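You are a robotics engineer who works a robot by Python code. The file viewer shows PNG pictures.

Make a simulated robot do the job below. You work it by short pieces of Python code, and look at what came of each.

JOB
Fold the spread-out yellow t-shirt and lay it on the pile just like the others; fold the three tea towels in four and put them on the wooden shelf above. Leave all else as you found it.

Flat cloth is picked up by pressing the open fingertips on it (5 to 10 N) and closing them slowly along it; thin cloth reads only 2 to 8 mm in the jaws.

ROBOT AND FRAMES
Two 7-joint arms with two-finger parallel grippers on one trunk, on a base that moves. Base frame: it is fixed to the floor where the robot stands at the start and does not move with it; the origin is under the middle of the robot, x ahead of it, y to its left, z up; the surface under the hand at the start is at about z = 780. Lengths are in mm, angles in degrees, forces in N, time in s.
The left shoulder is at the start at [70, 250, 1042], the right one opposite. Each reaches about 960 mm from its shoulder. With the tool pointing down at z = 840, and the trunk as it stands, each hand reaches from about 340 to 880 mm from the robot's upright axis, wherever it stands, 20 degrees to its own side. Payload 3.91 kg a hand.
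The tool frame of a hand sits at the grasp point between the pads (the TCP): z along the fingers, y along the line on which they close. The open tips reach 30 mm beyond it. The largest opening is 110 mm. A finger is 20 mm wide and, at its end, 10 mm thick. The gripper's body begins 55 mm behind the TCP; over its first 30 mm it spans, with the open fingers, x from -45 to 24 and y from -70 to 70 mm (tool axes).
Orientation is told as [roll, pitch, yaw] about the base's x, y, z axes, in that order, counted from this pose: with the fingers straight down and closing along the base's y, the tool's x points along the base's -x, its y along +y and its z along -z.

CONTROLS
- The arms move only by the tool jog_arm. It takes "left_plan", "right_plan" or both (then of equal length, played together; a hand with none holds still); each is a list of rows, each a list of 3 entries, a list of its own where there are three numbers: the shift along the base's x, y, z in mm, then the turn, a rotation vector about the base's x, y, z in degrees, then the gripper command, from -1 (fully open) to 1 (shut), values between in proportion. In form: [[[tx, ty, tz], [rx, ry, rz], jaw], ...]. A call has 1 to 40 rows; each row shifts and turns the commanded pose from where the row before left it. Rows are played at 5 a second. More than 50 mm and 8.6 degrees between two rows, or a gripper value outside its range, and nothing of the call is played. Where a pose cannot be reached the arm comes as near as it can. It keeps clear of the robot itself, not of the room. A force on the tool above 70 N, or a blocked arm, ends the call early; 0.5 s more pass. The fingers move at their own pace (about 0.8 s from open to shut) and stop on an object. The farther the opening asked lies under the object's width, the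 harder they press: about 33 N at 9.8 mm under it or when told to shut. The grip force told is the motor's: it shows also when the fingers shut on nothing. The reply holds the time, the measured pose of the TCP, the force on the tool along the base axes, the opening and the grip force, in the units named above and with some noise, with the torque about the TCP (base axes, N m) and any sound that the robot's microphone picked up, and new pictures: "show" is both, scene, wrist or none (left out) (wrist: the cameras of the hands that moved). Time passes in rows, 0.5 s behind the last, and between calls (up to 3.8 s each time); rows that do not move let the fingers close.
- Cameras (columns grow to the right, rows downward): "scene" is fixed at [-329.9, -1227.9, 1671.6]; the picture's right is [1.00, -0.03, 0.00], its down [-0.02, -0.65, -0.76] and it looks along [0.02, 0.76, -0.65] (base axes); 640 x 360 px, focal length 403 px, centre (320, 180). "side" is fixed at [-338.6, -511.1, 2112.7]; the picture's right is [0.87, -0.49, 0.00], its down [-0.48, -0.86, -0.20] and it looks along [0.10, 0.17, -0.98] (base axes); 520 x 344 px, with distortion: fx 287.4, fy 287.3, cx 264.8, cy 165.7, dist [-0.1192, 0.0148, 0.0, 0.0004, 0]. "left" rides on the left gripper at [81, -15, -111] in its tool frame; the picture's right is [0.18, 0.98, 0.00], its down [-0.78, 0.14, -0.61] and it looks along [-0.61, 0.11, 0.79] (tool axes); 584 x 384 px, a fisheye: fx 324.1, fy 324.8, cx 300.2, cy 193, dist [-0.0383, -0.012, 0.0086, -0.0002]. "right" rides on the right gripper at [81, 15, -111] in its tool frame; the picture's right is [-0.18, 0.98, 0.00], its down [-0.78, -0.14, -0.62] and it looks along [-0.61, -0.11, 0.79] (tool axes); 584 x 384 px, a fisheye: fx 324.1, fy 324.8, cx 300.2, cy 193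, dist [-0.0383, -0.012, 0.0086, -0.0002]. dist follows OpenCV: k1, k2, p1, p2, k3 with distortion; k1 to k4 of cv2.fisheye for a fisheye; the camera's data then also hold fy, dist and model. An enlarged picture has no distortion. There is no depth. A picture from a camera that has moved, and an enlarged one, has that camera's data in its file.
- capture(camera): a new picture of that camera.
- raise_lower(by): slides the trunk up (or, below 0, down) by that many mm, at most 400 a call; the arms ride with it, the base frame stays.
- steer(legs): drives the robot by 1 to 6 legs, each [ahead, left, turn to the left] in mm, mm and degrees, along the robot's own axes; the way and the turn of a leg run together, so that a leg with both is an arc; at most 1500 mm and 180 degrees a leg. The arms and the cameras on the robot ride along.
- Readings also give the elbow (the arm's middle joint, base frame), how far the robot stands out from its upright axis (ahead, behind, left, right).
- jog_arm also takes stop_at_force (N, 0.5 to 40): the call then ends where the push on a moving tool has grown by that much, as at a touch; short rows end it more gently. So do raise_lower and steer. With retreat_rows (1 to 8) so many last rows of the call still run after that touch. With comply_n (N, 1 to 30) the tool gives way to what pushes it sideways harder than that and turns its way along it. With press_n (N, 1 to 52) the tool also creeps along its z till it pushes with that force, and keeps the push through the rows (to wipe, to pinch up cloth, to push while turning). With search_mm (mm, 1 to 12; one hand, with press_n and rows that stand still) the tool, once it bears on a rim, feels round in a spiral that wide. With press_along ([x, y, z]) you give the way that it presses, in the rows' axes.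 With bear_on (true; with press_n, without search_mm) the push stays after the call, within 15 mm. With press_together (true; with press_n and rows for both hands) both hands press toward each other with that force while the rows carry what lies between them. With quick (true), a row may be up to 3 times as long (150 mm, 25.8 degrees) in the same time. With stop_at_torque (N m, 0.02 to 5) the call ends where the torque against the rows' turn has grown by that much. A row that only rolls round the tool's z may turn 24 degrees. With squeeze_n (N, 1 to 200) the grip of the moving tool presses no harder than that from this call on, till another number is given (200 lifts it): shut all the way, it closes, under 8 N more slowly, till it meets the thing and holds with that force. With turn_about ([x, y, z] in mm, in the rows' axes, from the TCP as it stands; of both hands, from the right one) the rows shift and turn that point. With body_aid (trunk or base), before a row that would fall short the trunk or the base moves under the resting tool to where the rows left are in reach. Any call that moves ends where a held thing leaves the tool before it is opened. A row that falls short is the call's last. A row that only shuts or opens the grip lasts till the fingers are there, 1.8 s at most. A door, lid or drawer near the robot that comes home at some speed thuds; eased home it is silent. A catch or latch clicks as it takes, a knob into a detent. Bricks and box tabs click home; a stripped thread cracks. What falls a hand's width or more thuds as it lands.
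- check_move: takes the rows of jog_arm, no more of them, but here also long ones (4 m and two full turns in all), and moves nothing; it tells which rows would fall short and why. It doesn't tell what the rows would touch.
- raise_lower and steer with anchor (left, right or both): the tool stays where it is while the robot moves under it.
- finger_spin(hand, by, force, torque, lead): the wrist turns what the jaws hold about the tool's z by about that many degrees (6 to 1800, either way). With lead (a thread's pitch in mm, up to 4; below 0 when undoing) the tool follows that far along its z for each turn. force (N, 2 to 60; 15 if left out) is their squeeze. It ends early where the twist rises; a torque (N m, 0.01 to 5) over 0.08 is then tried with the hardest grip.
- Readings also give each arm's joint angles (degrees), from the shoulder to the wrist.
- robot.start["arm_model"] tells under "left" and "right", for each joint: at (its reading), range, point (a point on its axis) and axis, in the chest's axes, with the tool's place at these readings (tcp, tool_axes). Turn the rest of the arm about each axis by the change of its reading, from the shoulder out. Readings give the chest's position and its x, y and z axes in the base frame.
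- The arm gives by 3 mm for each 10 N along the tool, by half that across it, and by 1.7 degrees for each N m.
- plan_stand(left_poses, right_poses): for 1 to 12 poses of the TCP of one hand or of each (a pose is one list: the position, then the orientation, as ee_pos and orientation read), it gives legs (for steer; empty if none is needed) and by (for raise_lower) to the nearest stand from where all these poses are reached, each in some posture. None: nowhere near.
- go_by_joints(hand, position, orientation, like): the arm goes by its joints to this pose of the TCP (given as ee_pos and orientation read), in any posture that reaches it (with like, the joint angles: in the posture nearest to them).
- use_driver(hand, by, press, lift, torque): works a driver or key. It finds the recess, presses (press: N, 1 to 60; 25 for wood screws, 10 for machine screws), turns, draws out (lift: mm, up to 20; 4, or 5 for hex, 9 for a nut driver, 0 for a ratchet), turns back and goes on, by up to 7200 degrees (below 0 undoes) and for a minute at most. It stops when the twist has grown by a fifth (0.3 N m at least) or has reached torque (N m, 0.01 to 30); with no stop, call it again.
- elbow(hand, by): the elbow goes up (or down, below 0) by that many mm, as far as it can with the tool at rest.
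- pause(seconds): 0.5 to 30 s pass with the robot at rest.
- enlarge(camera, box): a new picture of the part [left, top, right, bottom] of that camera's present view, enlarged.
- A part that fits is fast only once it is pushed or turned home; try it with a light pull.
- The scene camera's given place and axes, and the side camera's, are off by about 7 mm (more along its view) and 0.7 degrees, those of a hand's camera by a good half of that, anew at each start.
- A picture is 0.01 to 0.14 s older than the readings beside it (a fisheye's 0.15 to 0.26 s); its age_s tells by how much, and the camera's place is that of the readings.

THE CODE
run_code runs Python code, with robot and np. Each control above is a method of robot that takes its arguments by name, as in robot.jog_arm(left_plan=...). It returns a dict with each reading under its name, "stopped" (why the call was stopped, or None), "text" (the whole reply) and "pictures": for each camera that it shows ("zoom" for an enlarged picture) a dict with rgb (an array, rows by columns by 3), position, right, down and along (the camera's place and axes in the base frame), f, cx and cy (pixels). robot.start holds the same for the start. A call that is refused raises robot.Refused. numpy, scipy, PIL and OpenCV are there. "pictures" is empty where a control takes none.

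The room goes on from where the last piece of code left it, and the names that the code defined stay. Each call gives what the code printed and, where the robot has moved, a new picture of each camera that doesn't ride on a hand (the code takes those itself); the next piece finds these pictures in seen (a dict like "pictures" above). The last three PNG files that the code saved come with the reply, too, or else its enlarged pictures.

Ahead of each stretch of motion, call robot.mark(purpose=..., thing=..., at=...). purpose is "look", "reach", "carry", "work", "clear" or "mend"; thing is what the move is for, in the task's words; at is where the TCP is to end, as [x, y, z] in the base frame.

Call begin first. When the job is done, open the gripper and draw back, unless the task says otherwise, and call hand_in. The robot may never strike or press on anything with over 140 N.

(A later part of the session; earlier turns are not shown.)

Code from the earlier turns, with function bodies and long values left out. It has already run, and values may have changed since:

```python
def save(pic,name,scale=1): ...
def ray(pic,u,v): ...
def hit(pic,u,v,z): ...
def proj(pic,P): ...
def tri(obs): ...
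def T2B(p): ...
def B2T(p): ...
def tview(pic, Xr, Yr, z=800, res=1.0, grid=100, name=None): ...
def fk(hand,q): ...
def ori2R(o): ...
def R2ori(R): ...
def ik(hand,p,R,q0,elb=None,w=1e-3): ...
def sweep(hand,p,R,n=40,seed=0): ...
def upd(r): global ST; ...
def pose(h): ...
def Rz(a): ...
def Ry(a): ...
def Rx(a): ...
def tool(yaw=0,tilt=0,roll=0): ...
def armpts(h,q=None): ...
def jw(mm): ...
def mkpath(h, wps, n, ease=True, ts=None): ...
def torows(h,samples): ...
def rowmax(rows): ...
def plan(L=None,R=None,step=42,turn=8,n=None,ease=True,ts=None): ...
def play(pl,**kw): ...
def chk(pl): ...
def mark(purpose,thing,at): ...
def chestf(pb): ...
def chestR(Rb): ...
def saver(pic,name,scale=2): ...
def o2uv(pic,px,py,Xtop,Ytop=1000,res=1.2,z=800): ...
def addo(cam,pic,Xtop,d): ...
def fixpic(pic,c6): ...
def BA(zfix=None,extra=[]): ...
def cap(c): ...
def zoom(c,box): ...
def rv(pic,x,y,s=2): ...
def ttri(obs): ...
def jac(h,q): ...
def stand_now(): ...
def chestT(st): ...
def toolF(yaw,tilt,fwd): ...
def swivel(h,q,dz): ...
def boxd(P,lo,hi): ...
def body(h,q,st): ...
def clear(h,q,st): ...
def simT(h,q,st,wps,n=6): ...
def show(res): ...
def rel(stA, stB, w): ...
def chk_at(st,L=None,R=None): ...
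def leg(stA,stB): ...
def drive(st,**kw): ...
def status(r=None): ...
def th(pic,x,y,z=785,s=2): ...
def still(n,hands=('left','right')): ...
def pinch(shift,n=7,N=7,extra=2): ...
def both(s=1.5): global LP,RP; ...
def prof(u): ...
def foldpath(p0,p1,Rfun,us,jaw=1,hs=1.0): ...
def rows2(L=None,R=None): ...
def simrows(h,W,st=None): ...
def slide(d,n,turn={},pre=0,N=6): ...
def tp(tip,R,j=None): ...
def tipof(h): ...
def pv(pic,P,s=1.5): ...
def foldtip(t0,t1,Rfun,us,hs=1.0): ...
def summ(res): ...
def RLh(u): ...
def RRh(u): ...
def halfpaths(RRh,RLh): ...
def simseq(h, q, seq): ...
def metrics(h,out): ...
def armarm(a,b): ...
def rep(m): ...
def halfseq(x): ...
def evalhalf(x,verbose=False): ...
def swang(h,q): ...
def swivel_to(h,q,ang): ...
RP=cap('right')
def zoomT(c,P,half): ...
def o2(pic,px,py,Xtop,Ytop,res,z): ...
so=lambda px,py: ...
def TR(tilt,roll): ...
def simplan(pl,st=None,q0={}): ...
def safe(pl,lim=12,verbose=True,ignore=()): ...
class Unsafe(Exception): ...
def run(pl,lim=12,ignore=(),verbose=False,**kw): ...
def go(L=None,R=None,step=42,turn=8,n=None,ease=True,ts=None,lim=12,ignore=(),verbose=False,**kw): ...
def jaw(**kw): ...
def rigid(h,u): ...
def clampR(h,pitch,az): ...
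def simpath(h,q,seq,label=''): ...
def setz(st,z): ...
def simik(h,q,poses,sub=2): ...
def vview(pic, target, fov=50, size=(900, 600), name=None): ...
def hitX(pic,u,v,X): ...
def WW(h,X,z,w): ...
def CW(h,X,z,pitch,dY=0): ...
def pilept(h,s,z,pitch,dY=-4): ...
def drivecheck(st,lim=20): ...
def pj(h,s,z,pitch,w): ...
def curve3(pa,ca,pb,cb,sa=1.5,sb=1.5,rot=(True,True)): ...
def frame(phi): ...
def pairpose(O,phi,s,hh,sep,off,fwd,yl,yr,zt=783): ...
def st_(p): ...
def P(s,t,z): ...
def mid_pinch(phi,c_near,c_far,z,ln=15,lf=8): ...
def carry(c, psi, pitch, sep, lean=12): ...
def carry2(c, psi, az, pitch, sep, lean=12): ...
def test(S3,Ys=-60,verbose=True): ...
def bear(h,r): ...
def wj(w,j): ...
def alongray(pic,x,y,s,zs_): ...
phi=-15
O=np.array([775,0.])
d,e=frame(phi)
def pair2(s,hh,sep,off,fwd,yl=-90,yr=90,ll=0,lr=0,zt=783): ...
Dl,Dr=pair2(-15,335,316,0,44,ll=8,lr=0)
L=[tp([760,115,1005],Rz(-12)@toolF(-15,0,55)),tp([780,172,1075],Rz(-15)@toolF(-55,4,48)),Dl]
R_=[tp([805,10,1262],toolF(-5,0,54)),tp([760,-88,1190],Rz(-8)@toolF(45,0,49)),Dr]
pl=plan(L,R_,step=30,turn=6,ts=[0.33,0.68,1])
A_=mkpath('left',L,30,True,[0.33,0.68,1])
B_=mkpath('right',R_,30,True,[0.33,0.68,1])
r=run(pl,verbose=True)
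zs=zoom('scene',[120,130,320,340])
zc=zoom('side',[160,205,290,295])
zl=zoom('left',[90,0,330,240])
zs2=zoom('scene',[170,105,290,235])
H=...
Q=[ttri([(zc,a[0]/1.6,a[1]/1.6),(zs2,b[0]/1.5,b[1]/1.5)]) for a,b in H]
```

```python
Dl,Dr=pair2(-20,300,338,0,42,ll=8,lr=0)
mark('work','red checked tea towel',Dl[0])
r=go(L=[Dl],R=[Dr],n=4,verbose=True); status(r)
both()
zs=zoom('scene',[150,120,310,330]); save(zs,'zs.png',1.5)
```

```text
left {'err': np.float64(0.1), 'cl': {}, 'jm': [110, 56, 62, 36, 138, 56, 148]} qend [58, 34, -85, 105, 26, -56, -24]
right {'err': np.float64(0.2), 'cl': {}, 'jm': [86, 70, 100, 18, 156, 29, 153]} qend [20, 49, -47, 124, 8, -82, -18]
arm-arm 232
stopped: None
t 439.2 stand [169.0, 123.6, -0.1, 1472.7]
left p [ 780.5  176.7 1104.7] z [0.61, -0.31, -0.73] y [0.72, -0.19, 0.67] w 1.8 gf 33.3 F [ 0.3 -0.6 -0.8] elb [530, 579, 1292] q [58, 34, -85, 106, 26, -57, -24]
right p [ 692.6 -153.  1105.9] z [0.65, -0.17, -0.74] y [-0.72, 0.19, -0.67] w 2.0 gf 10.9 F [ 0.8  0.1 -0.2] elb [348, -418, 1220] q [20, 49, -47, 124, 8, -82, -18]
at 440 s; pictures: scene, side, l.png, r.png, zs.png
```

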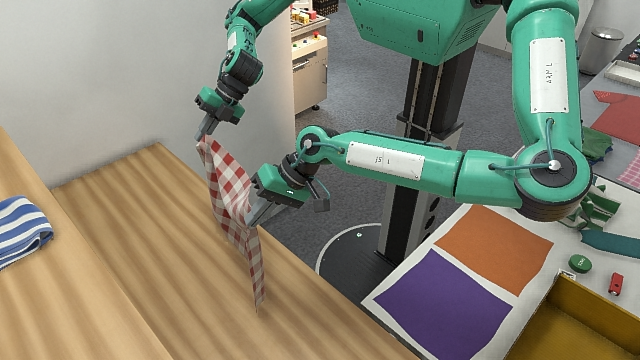

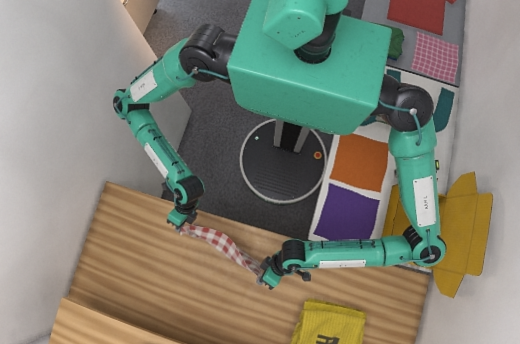

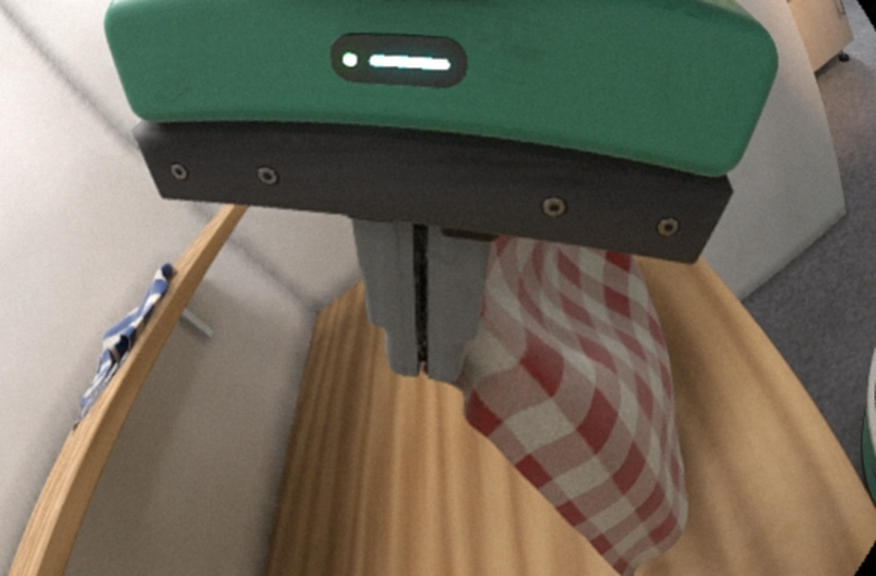

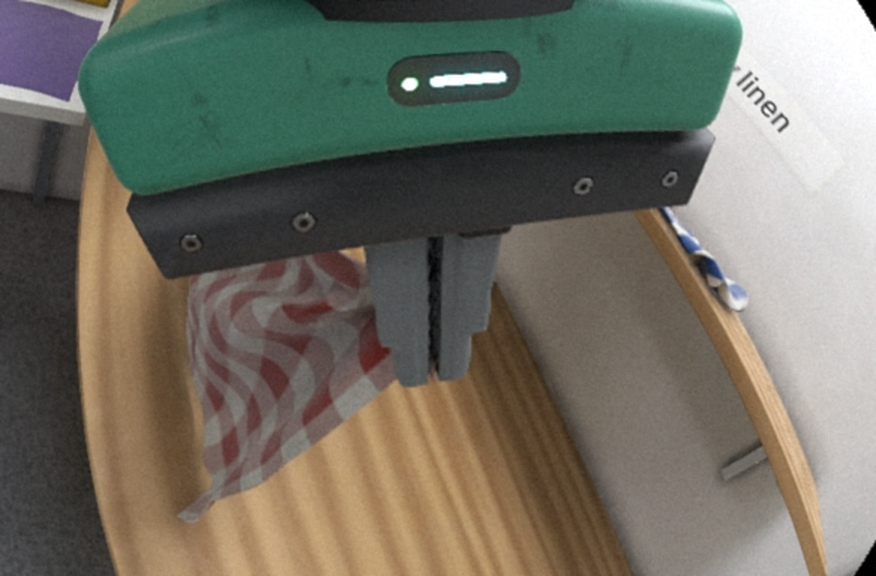

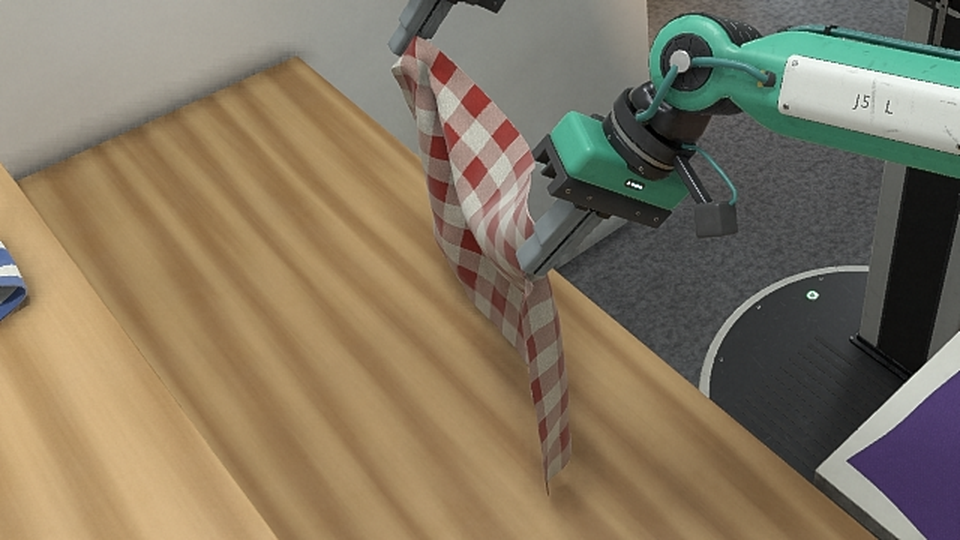

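```python
zc=zoom('side',[160,205,290,295]); save(zc,'zc.png',1.6)
zs2=zoom('scene',[170,115,290,245]); save(zs2,'zs2.png',1.5)
zr=zoom('right',[280,20,480,220]); saver(zr,'zr.png',1.4)
```

```text
at 440 s; pictures: zc.png, zs2.png, zr.png
```

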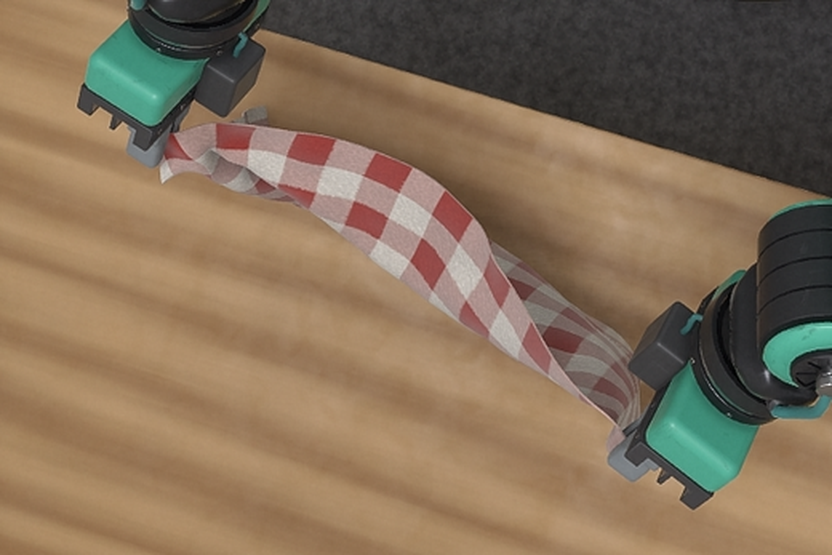

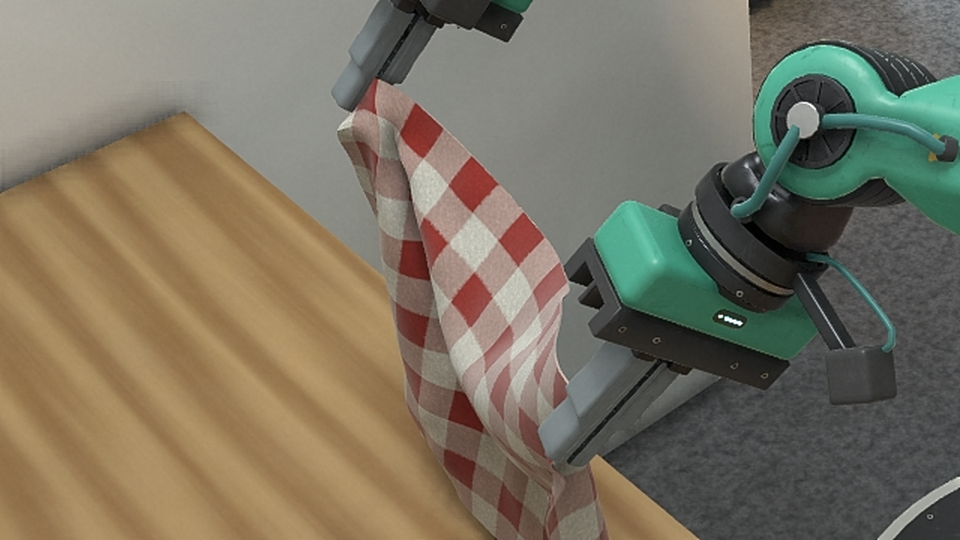

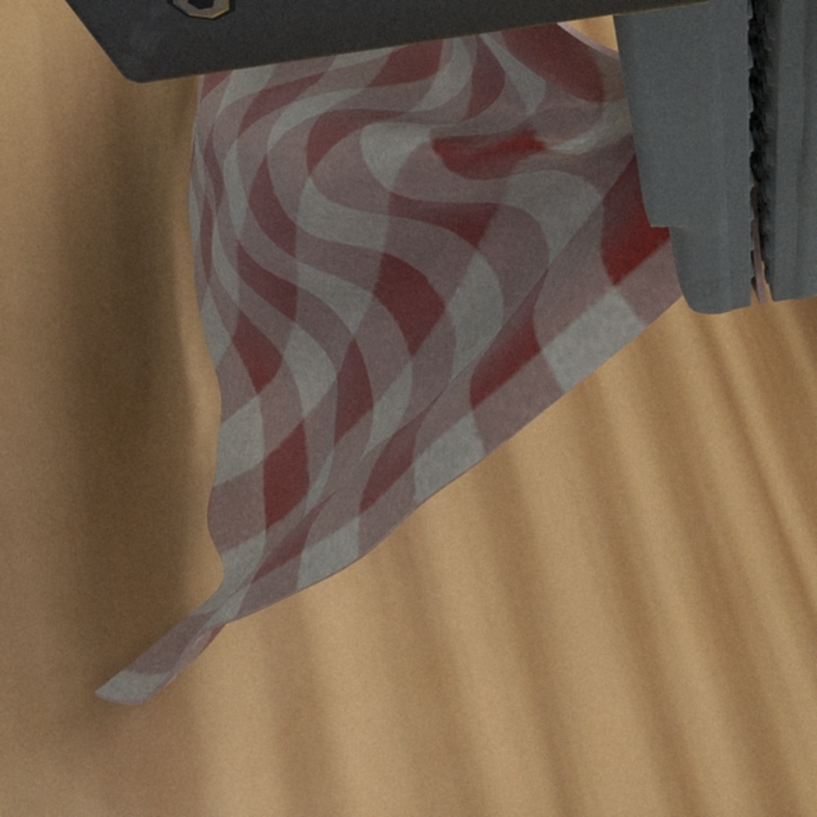

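```python
H=[((178,132),(378,80)),((216,124),(416,103)),((254,125),(445,130)),((298,132),(472,156)),((336,139),(499,184)),((379,153),(524,211)),((412,167),(545,237)),((446,190),(560,260)),((474,218),(569,283))]
Q=[ttri([(zc,a[0]/1.6,a[1]/1.6),(zs2,b[0]/1.5,b[1]/1.5)]) for a,b in H]
for i,(p,e_) in enumerate(Q): print(p,e_,round(np.linalg.norm(p-Q[i-1][0]),1))
tl,tr=tipof('left'),tipof('right'); print(tl,tr, np.linalg.norm(Q[-1][0]-tl), np.linalg.norm(Q[0][0]-tr))
print('LR',ttri([(zc,244/1.6,113/1.6),rv(zr,96,695,1.4)]))
print([th(zc if False else zr,96,695,z,1.4).round() for z in (850,820,800)])
```

```text
[ 699.8 -145.3 1095.5] [0.3 0.3] 187.4
[ 689.1 -127.5 1082. ] [1.2 1.2] 24.8
[ 684.2 -108.1 1069. ] [1.4 1.4] 23.9
[ 682.1  -83.1 1061.2] [0.3 0.3] 26.3
[ 680.3  -61.  1050.7] [0.5 0.5] 24.5
[ 681.8  -33.9 1045.9] [0.1 0.1] 27.6
[ 684.3  -12.  1039.9] [0.3 0.3] 22.8
[ 691.8   12.7 1041.3] [0.1 0.1] 25.8
[ 702.5   34.9 1044. ] [0.4 0.4] 24.9
[ 798.7  167.5 1082.7] [ 712.  -158.2 1083.6] 168.29089495005908 21.314635252740775
LR (array([ 691.4, -164.7,  854.1]), array([6.3, 6.3]))
[array([ 687., -161.,  850.]), array([ 696., -157.,  820.]), array([ 702., -154.,  800.])]
at 440 s; pictures: none, as the robot has not moved
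```

```python
W=[pair2(-28,292,372,0,42,ll=8),pair2(5,235,376,0,41,ll=8),pair2(70,172,376,0,38,ll=8),pair2(138,112,376,0,34,ll=8)]
mark('work','red checked tea towel',W[-1][0][0])
r=go(L=[w[0] for w in W],R=[w[1] for w in W],n=17,ts=[0.2,0.45,0.73,1],verbose=True); status(r)
both()
zs=zoom('scene',[140,170,330,360]); save(zs,'zs.png',1.5)
zc=zoom('side',[160,205,310,310]); save(zc,'zc.png',1.6)
```

```text
left {'err': np.float64(0.2), 'cl': {}, 'jm': [112, 29, 54, 36, 103, 59, 111]} qend [57, 6, -92, 38, 61, -28, -61]
right {'err': np.float64(0.1), 'cl': {}, 'jm': [83, 58, 95, 19, 147, 33, 140]} qend [30, 35, -52, 75, 17, -53, -32]
arm-arm 255
stopped: None
t 444.9 stand [169.0, 123.6, -0.1, 1472.6]
left p [942.7 154.2 919.8] z [0.5, -0.28, -0.82] y [0.8, -0.21, 0.56] w 1.8 gf 32.7 F [ 0.2 -0.8 -0.5] elb [576, 393, 1257] q [57, 6, -92, 39, 61, -28, -61]
right p [ 843.3 -213.7  919.3] z [0.54, -0.14, -0.83] y [-0.8, 0.21, -0.56] w 2.0 gf 10.5 F [0.4 0.4 0.1] elb [421, -345, 1189] q [30, 35, -52, 75, 17, -53, -33]
at 445 s; pictures: scene, side, r.png, zs.png, zc.png
```

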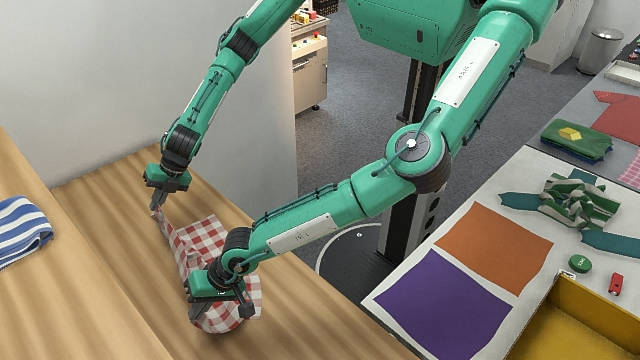

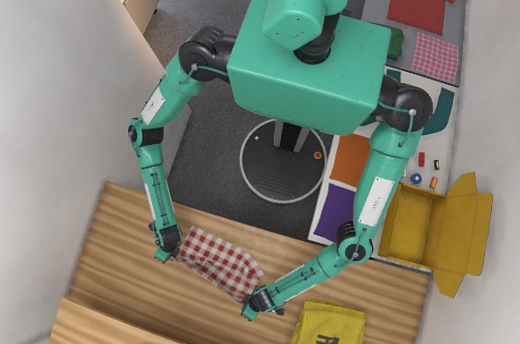

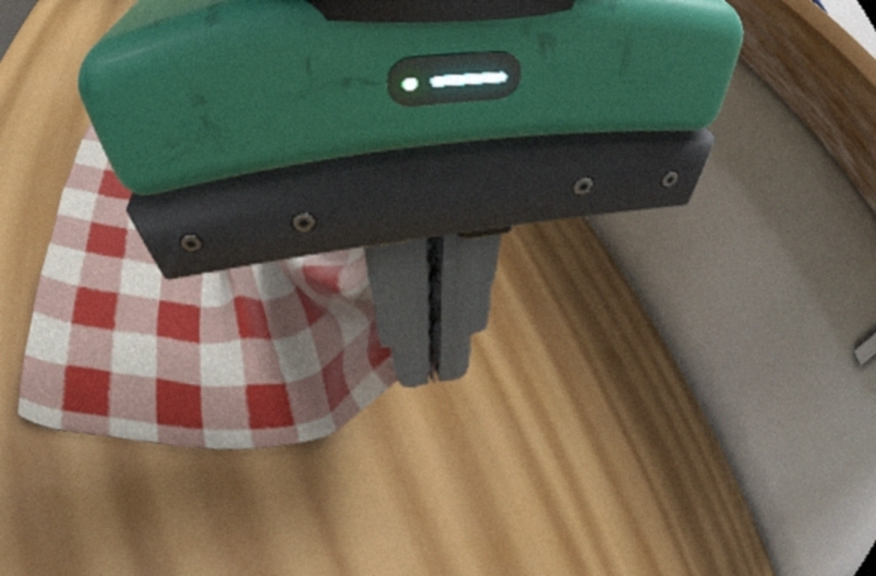

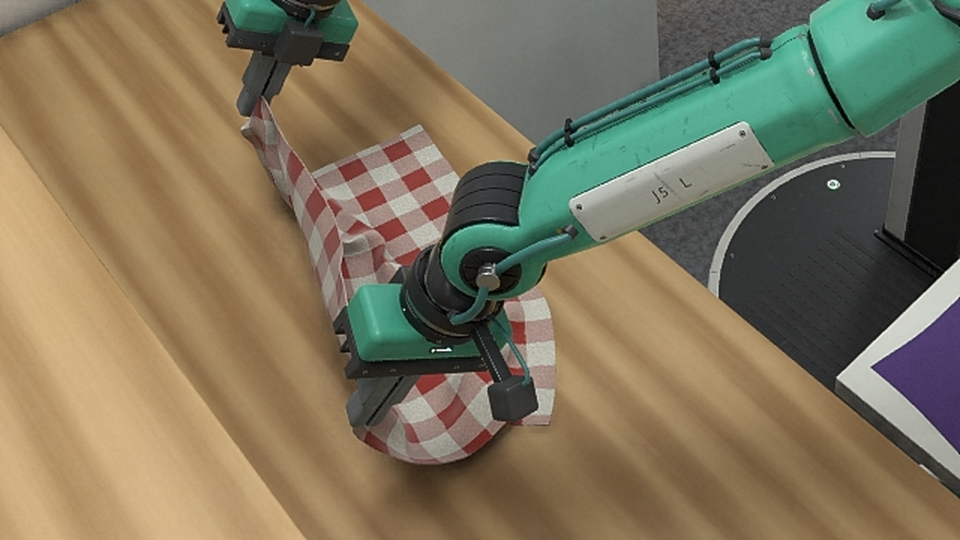

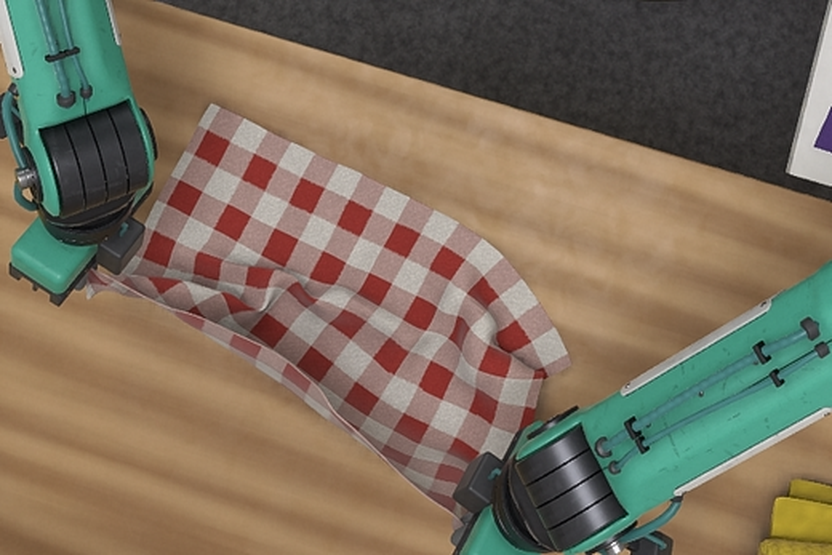

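```python
a=tview(zc,(650,1050),(-280,280),784,0.6,50); a.save('a.png')
zl=zoom('left',[0,0,320,260]); saver(zl,'zl.png',1.5)
print(st_(th(RP,18,415,784,1.5)),st_(B2T(hit(zs,550/1.5,425/1.5,784))),st_(B2T(hit(zc,568/1.6,369/1.6,784))),st_(B2T(hit(zc,213/1.6,103/1.6,784))))
```

```text
[ -12.3 -192.5] [  8.8 197.6] [ 14.4 198.1] [ -14.3 -198.9]
at 445 s; pictures: a.png, zl.png
```

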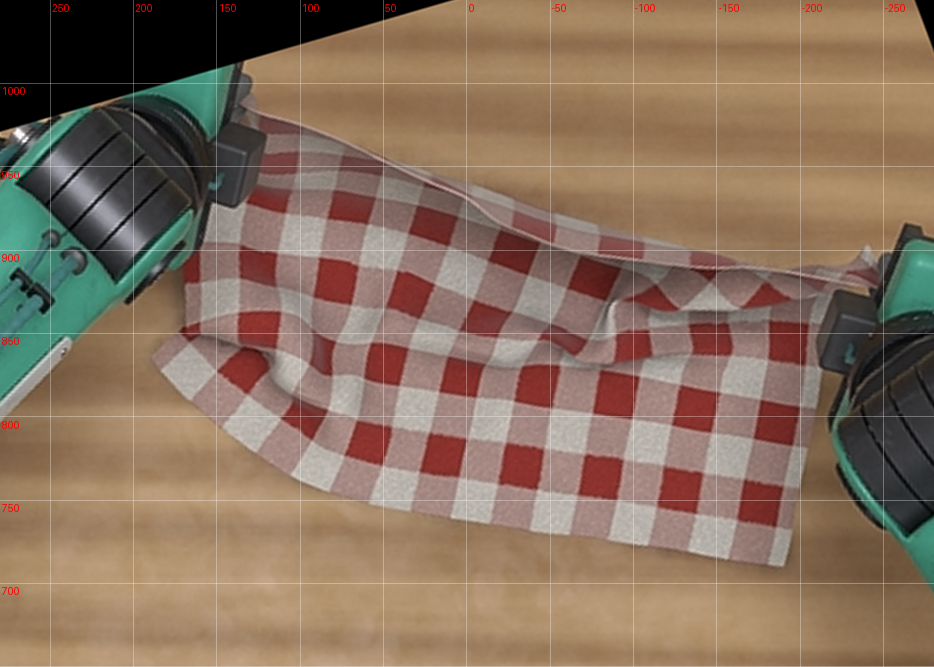

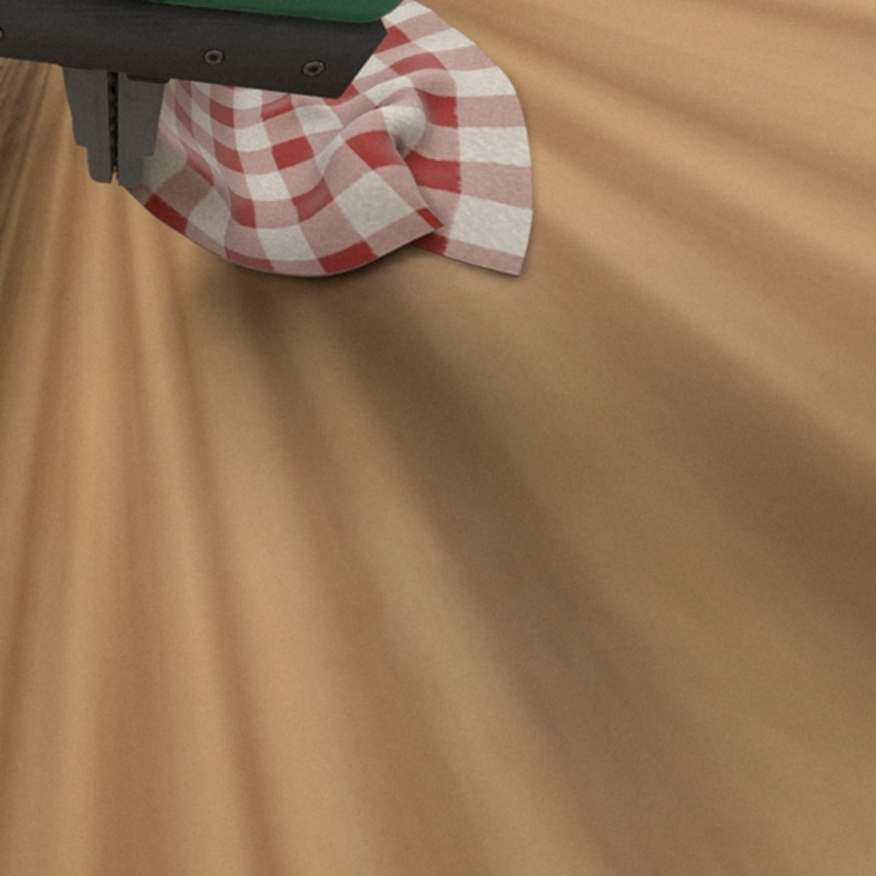

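```python
def pair3(s,hh,sep,off,fwd,dh=0,ds=0,ll=8,lr=0):
    a,b=pair2(s,hh,sep,off,fwd,ll=ll,lr=lr); return a,(b[0]+[0,0,dh]+ds*d,b[1],None)
W=[pair3(95,180,378,0,38,-6),pair3(35,255,380,0,42,-16)]
mark('mend','red checked tea towel',W[-1][0][0])
r=go(L=[w[0] for w in W],R=[w[1] for w in W],step=30,verbose=True); status(r)
both()
zc=zoom('side',[160,205,310,310]); save(zc,'zc.png',1.6)
```

```text
left {'err': np.float64(0.3), 'cl': {}, 'jm': [111, 30, 55, 40, 106, 69, 115]} qend [59, 30, -88, 91, 28, -46, -27]
right {'err': np.float64(0.2), 'cl': {}, 'jm': [87, 59, 95, 33, 147, 45, 140]} qend [21, 48, -48, 111, 7, -70, -20]
arm-arm 292
stopped: None
t 447.1 stand [169.0, 123.6, -0.1, 1472.4]
left p [ 839.3  184.6 1060.8] z [0.6, -0.3, -0.74] y [0.73, -0.19, 0.66] w 1.8 gf 32.8 F [ 0.6 -0.6 -0.9] elb [546, 557, 1295] q [60, 30, -88, 91, 30, -46, -28]
right p [ 740.3 -187.2 1044.3] z [0.64, -0.18, -0.75] y [-0.72, 0.2, -0.66] w 2.0 gf 10.2 F [ 0.5  0.1 -0.2] elb [352, -413, 1216] q [21, 48, -48, 111, 8, -70, -20]
at 448 s; pictures: scene, side, l.png, r.png, zc.png
```

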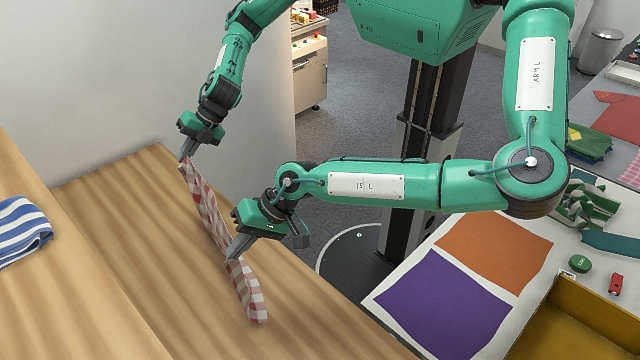

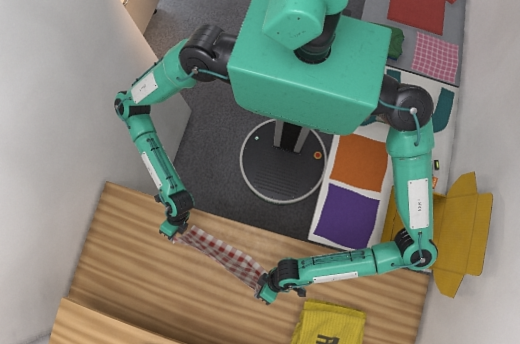

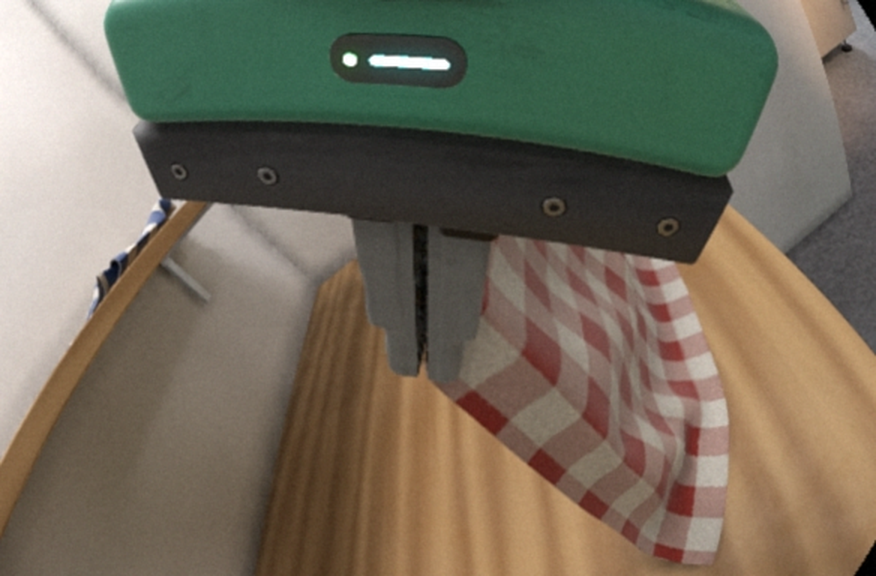

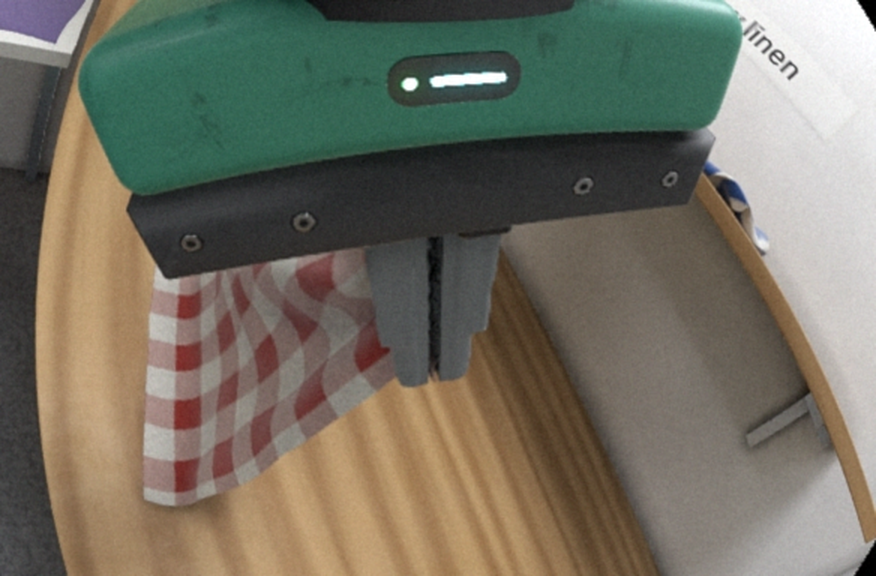

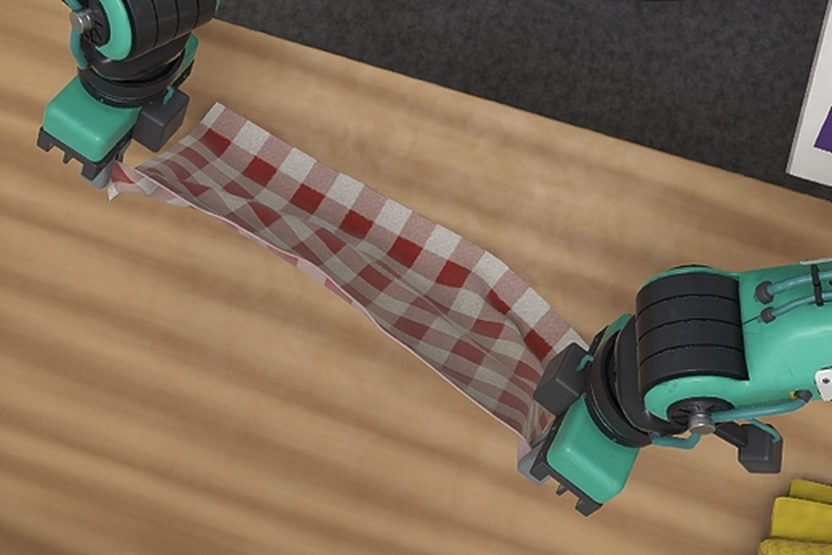

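```python
W=[pair3(100,205,380,0,43,-14),pair3(168,125,380,0,44,-8)]
mark('work','red checked tea towel',W[-1][0][0])
r=go(L=[w[0] for w in W],R=[w[1] for w in W],step=24,verbose=True); status(r)
both()
zc=zoom('side',[160,205,310,310]); a=tview(zc,(650,1050),(-280,280),784,0.6,50); a.save('a.png')
```

```text
left {'err': np.float64(0.3), 'cl': {}, 'jm': [110, 27, 51, 33, 112, 69, 121]} qend [58, 4, -96, 35, 52, -17, -51]
right {'err': np.float64(0.2), 'cl': {}, 'jm': [87, 56, 96, 34, 156, 45, 147]} qend [29, 33, -51, 72, 5, -46, -25]
arm-arm 295
stopped: None
t 451.3 stand [169.0, 123.6, -0.1, 1472.6]
left p [967.3 148.7 928.8] z [0.63, -0.31, -0.71] y [0.69, -0.19, 0.7] w 1.8 gf 32.9 F [ 0.4 -0.5 -0.7] elb [577, 383, 1258] q [58, 4, -96, 35, 49, -16, -49]
right p [ 867.7 -221.6  921.5] z [0.68, -0.17, -0.72] y [-0.69, 0.19, -0.7] w 2.0 gf 10.7 F [ 0.4  0.4 -0.4] elb [418, -337, 1182] q [30, 34, -51, 72, 5, -45, -25]
at 452 s; pictures: scene, side, l.png, r.png, a.png
```

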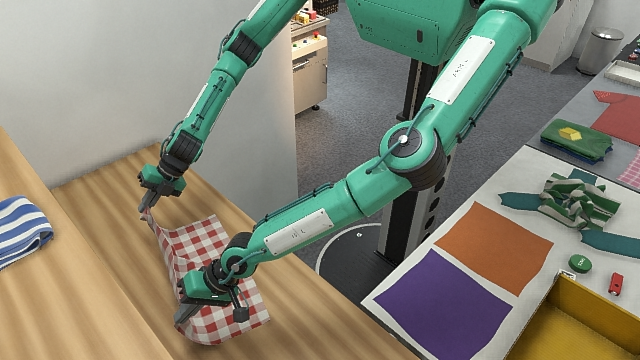

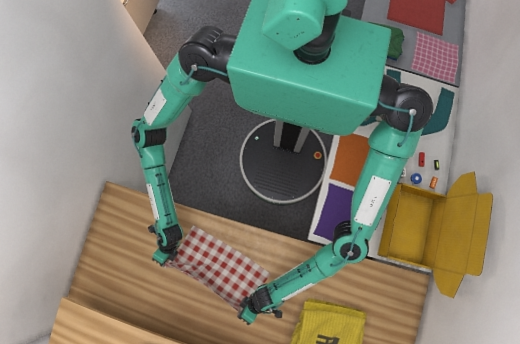

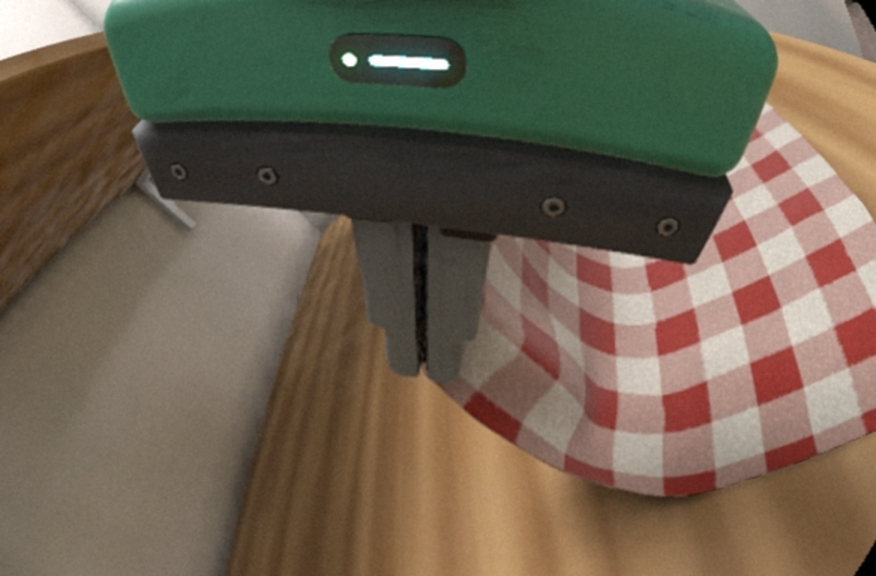

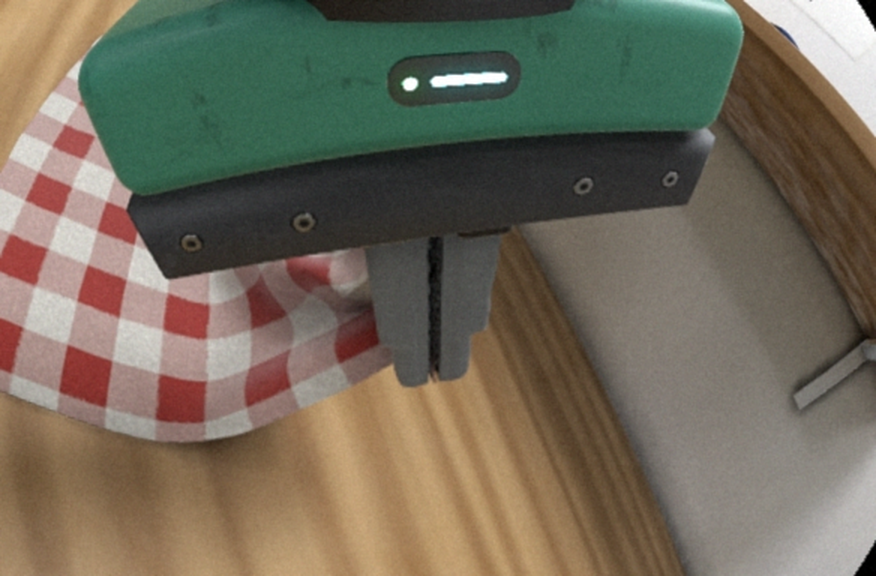

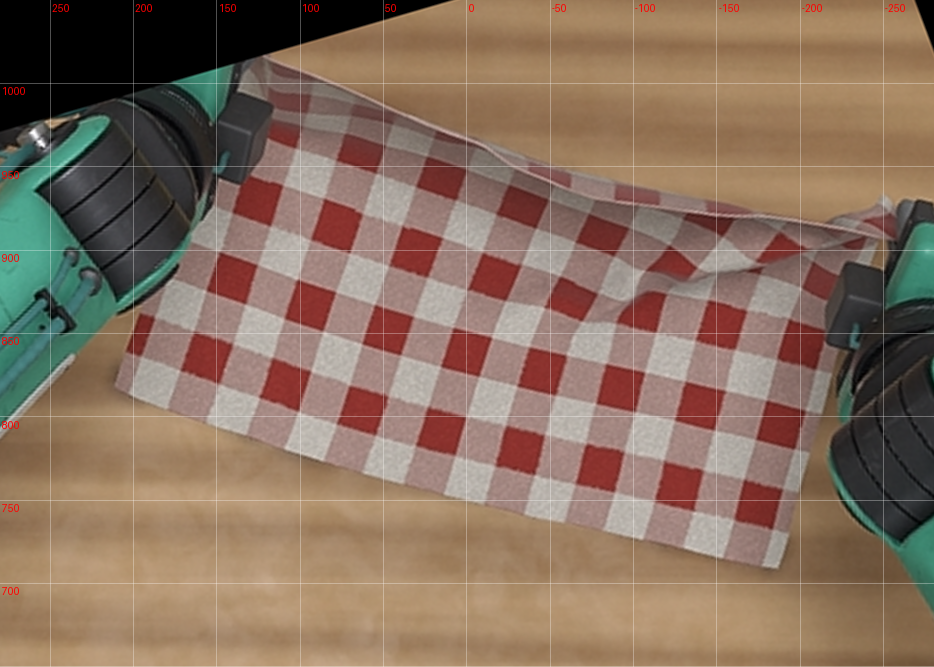

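```python
W=[pair3(95,112,381,4,42,-4),pair3(42,68,382,9,40,-2,-2),pair3(4,20,382,11,37,0,-4)]
mark('work','red checked tea towel',W[-1][0][0])
r=go(L=[w[0] for w in W],R=[w[1] for w in W],step=24,verbose=True); status(r)
both()
zc=zoom('side',[160,205,310,310]); a=tview(zc,(650,1050),(-280,280),786,0.6,50); a.save('a.png')
```

```text
left {'err': np.float64(0.3), 'cl': {}, 'jm': [109, 28, 52, 36, 117, 88, 125]} qend [43, 19, -90, 59, 21, -25, -29]
right {'err': np.float64(0.3), 'cl': {}, 'jm': [80, 57, 94, 59, 159, 63, 147]} qend [14, 34, -53, 82, -5, -50, -14]
arm-arm 294
stopped: None
t 455.2 stand [169.0, 123.6, -0.1, 1472.5]
left p [815.7 203.9 826.5] z [0.54, -0.29, -0.79] y [0.77, -0.21, 0.61] w 1.8 gf 32.7 F [ 0.7 -0.4 -0.8] elb [505, 481, 1193] q [44, 19, -90, 58, 21, -24, -29]
right p [ 711.2 -168.7  827.2] z [0.58, -0.16, -0.8] y [-0.77, 0.21, -0.6] w 2.0 gf 10.7 F [0.8 0.7 0. ] elb [333, -338, 1146] q [14, 34, -53, 82, -5, -50, -14]
at 456 s; pictures: scene, side, l.png, r.png, a.png
```

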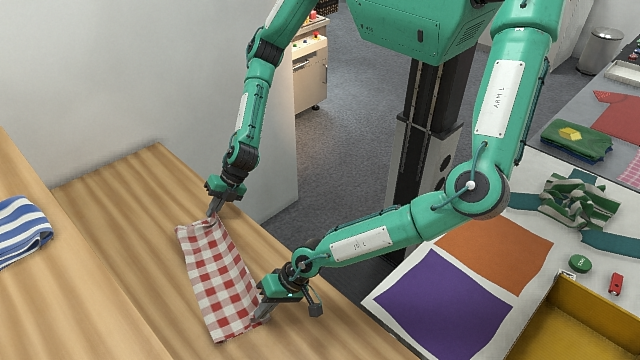

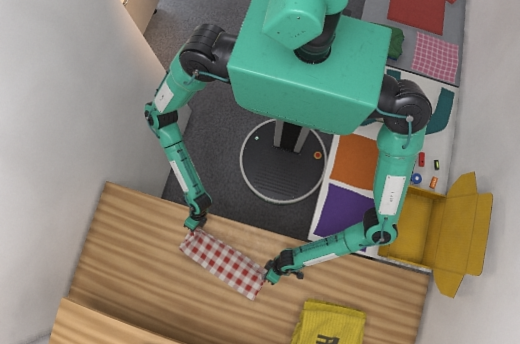

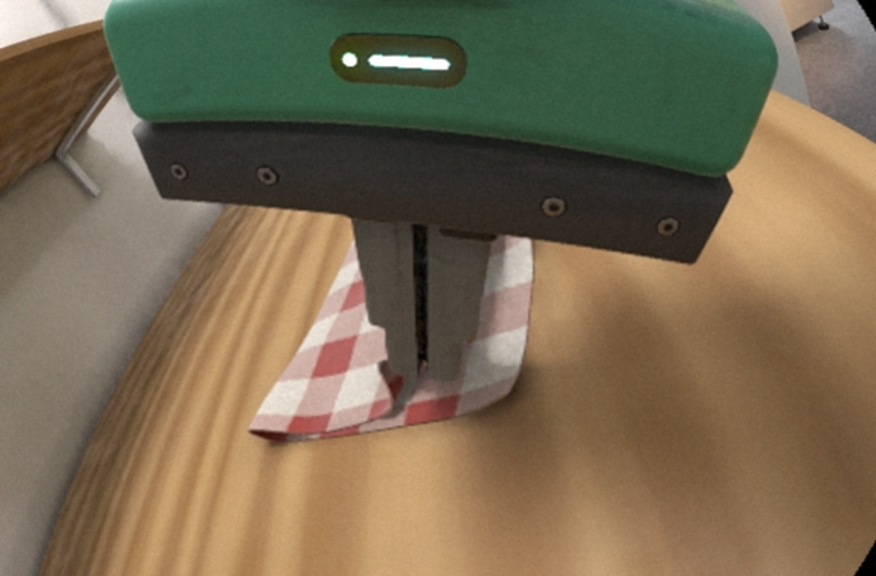

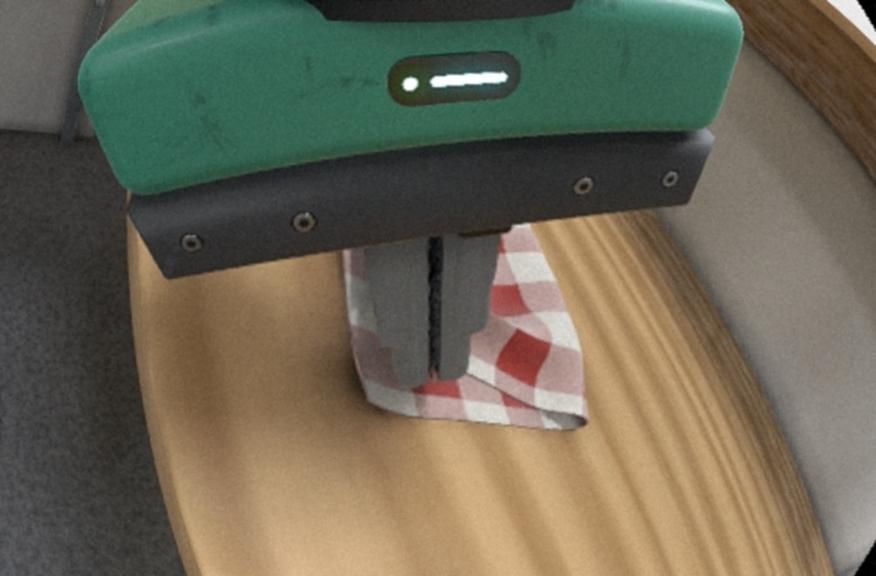

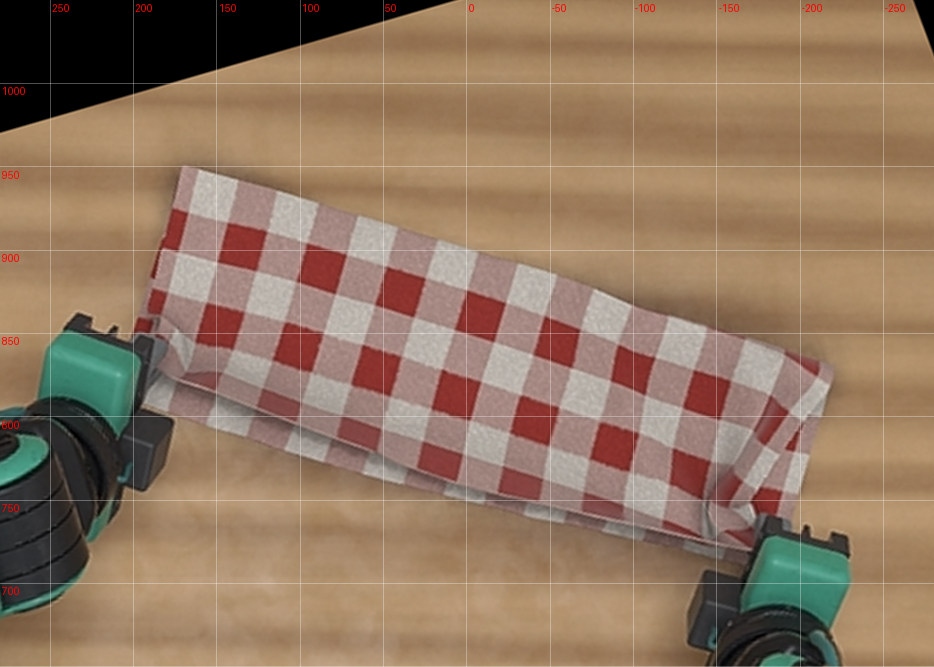

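```python
def wj(w,j): return [(x[0],x[1],j) for x in w]
w=pair3(-5,13,383,11,35,0,0)
r=go(L=[w[0]],R=[w[1]],n=2); 
mark('clear','red checked tea towel',P(0,230,880))
W=[wj(pair3(-2,17,385,11,35),jw(22)),wj(pair3(-4,19,445,9,35),jw(26)),wj(pair3(0,70,455,9,28),jw(45))]
r=go(L=[w[0] for w in W],R=[w[1] for w in W],n=9,ts=[0.33,0.67,1],ease=False); status(r)
both()
zc=zoom('side',[160,205,310,310]); a=tview(zc,(650,1050),(-280,280),786,0.6,50); a.save('a.png')
```

```text
stopped: None
t 458.8 stand [169.0, 123.6, -0.1, 1472.4]
left p [823.7 236.3 879.4] z [0.41, -0.25, -0.88] y [0.85, -0.23, 0.46] w 44.5 gf 0.1 F [ 0.6 -0.3 -0.5] elb [542, 518, 1255] q [55, 24, -99, 67, 47, -31, -40]
right p [ 703.8 -207.5  879.7] z [0.45, -0.12, -0.88] y [-0.85, 0.23, -0.47] w 45.3 gf 0.1 F [ 0.6 -0.1 -0.7] elb [341, -390, 1188] q [17, 43, -53, 91, 14, -56, -23]
at 459 s; pictures: scene, side, l.png, r.png, a.png
```

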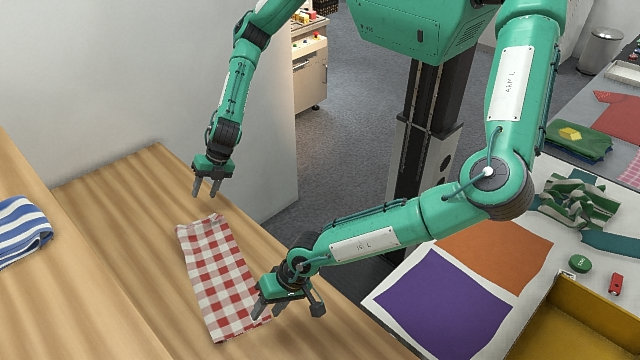

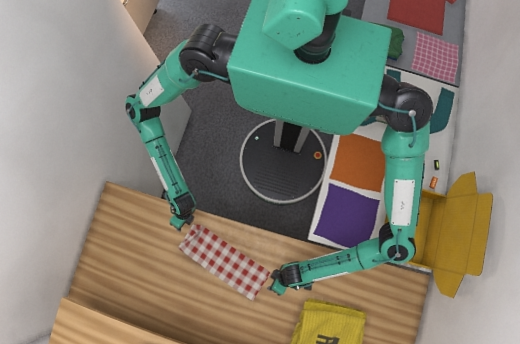

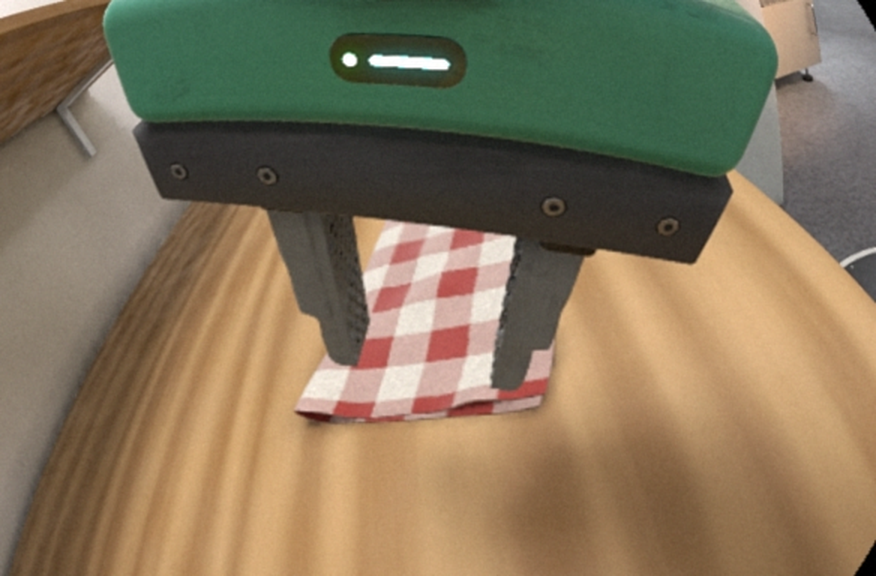

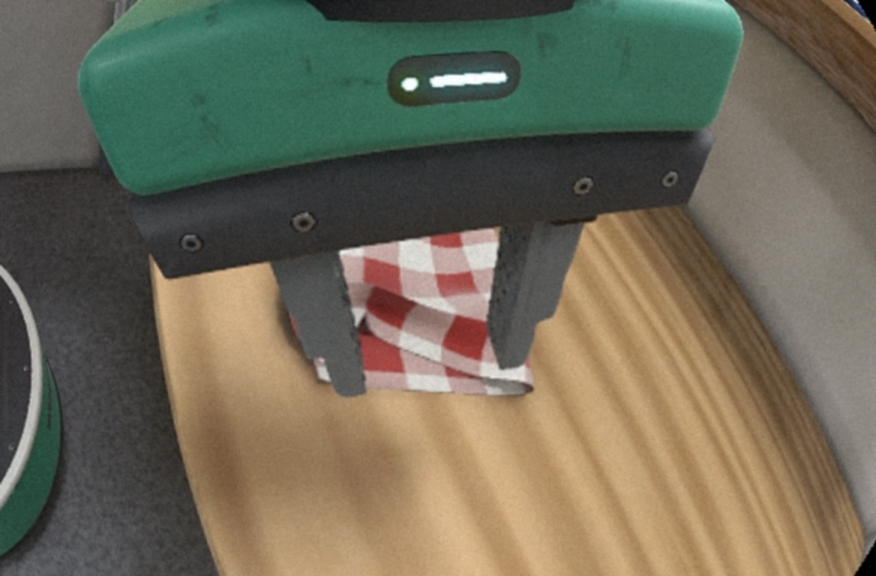

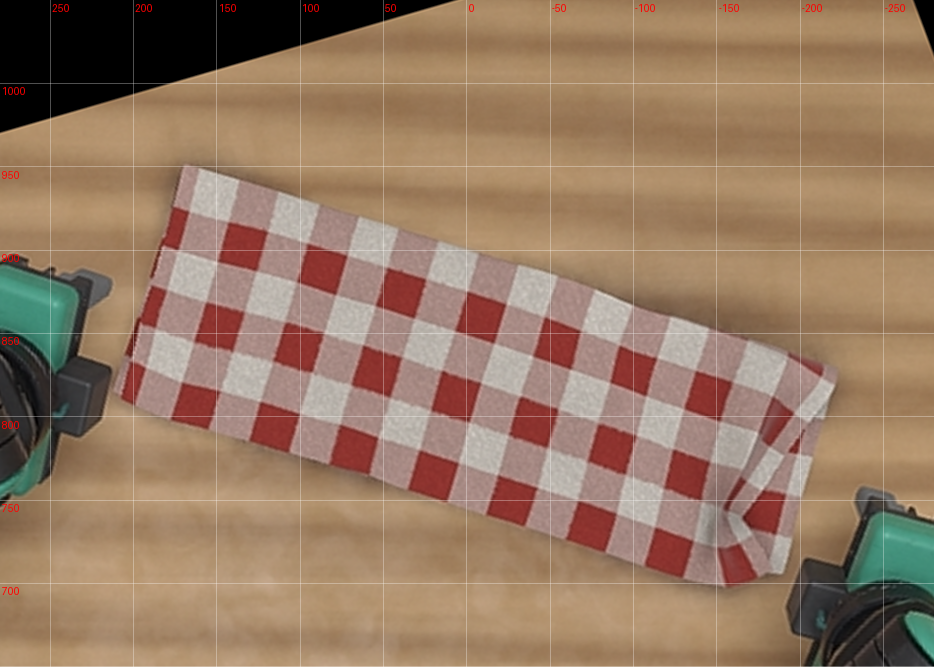

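```python
zr=zoom('right',[210,100,400,250]); saver(zr,'zr.png',1.4)
zs=zoom('scene',[165,200,250,260]); save(zs,'zs.png',1.5)
for nm,p in dict(NL=(816,210),FL=(951,170),FR=(828,-222),NR=(706,-189),nm=(746,0),fm=(898,0)).items(): print(nm,st_(p))
```

```text
NL [-14.7 213.5]
FL [126.  209.8]
FR [ 108.7 -200.7]
NR [ -17.7 -200.4]
nm [-28.   -7.5]
fm [118.8  31.8]
at 459 s; pictures: zr.png, zs.png
```

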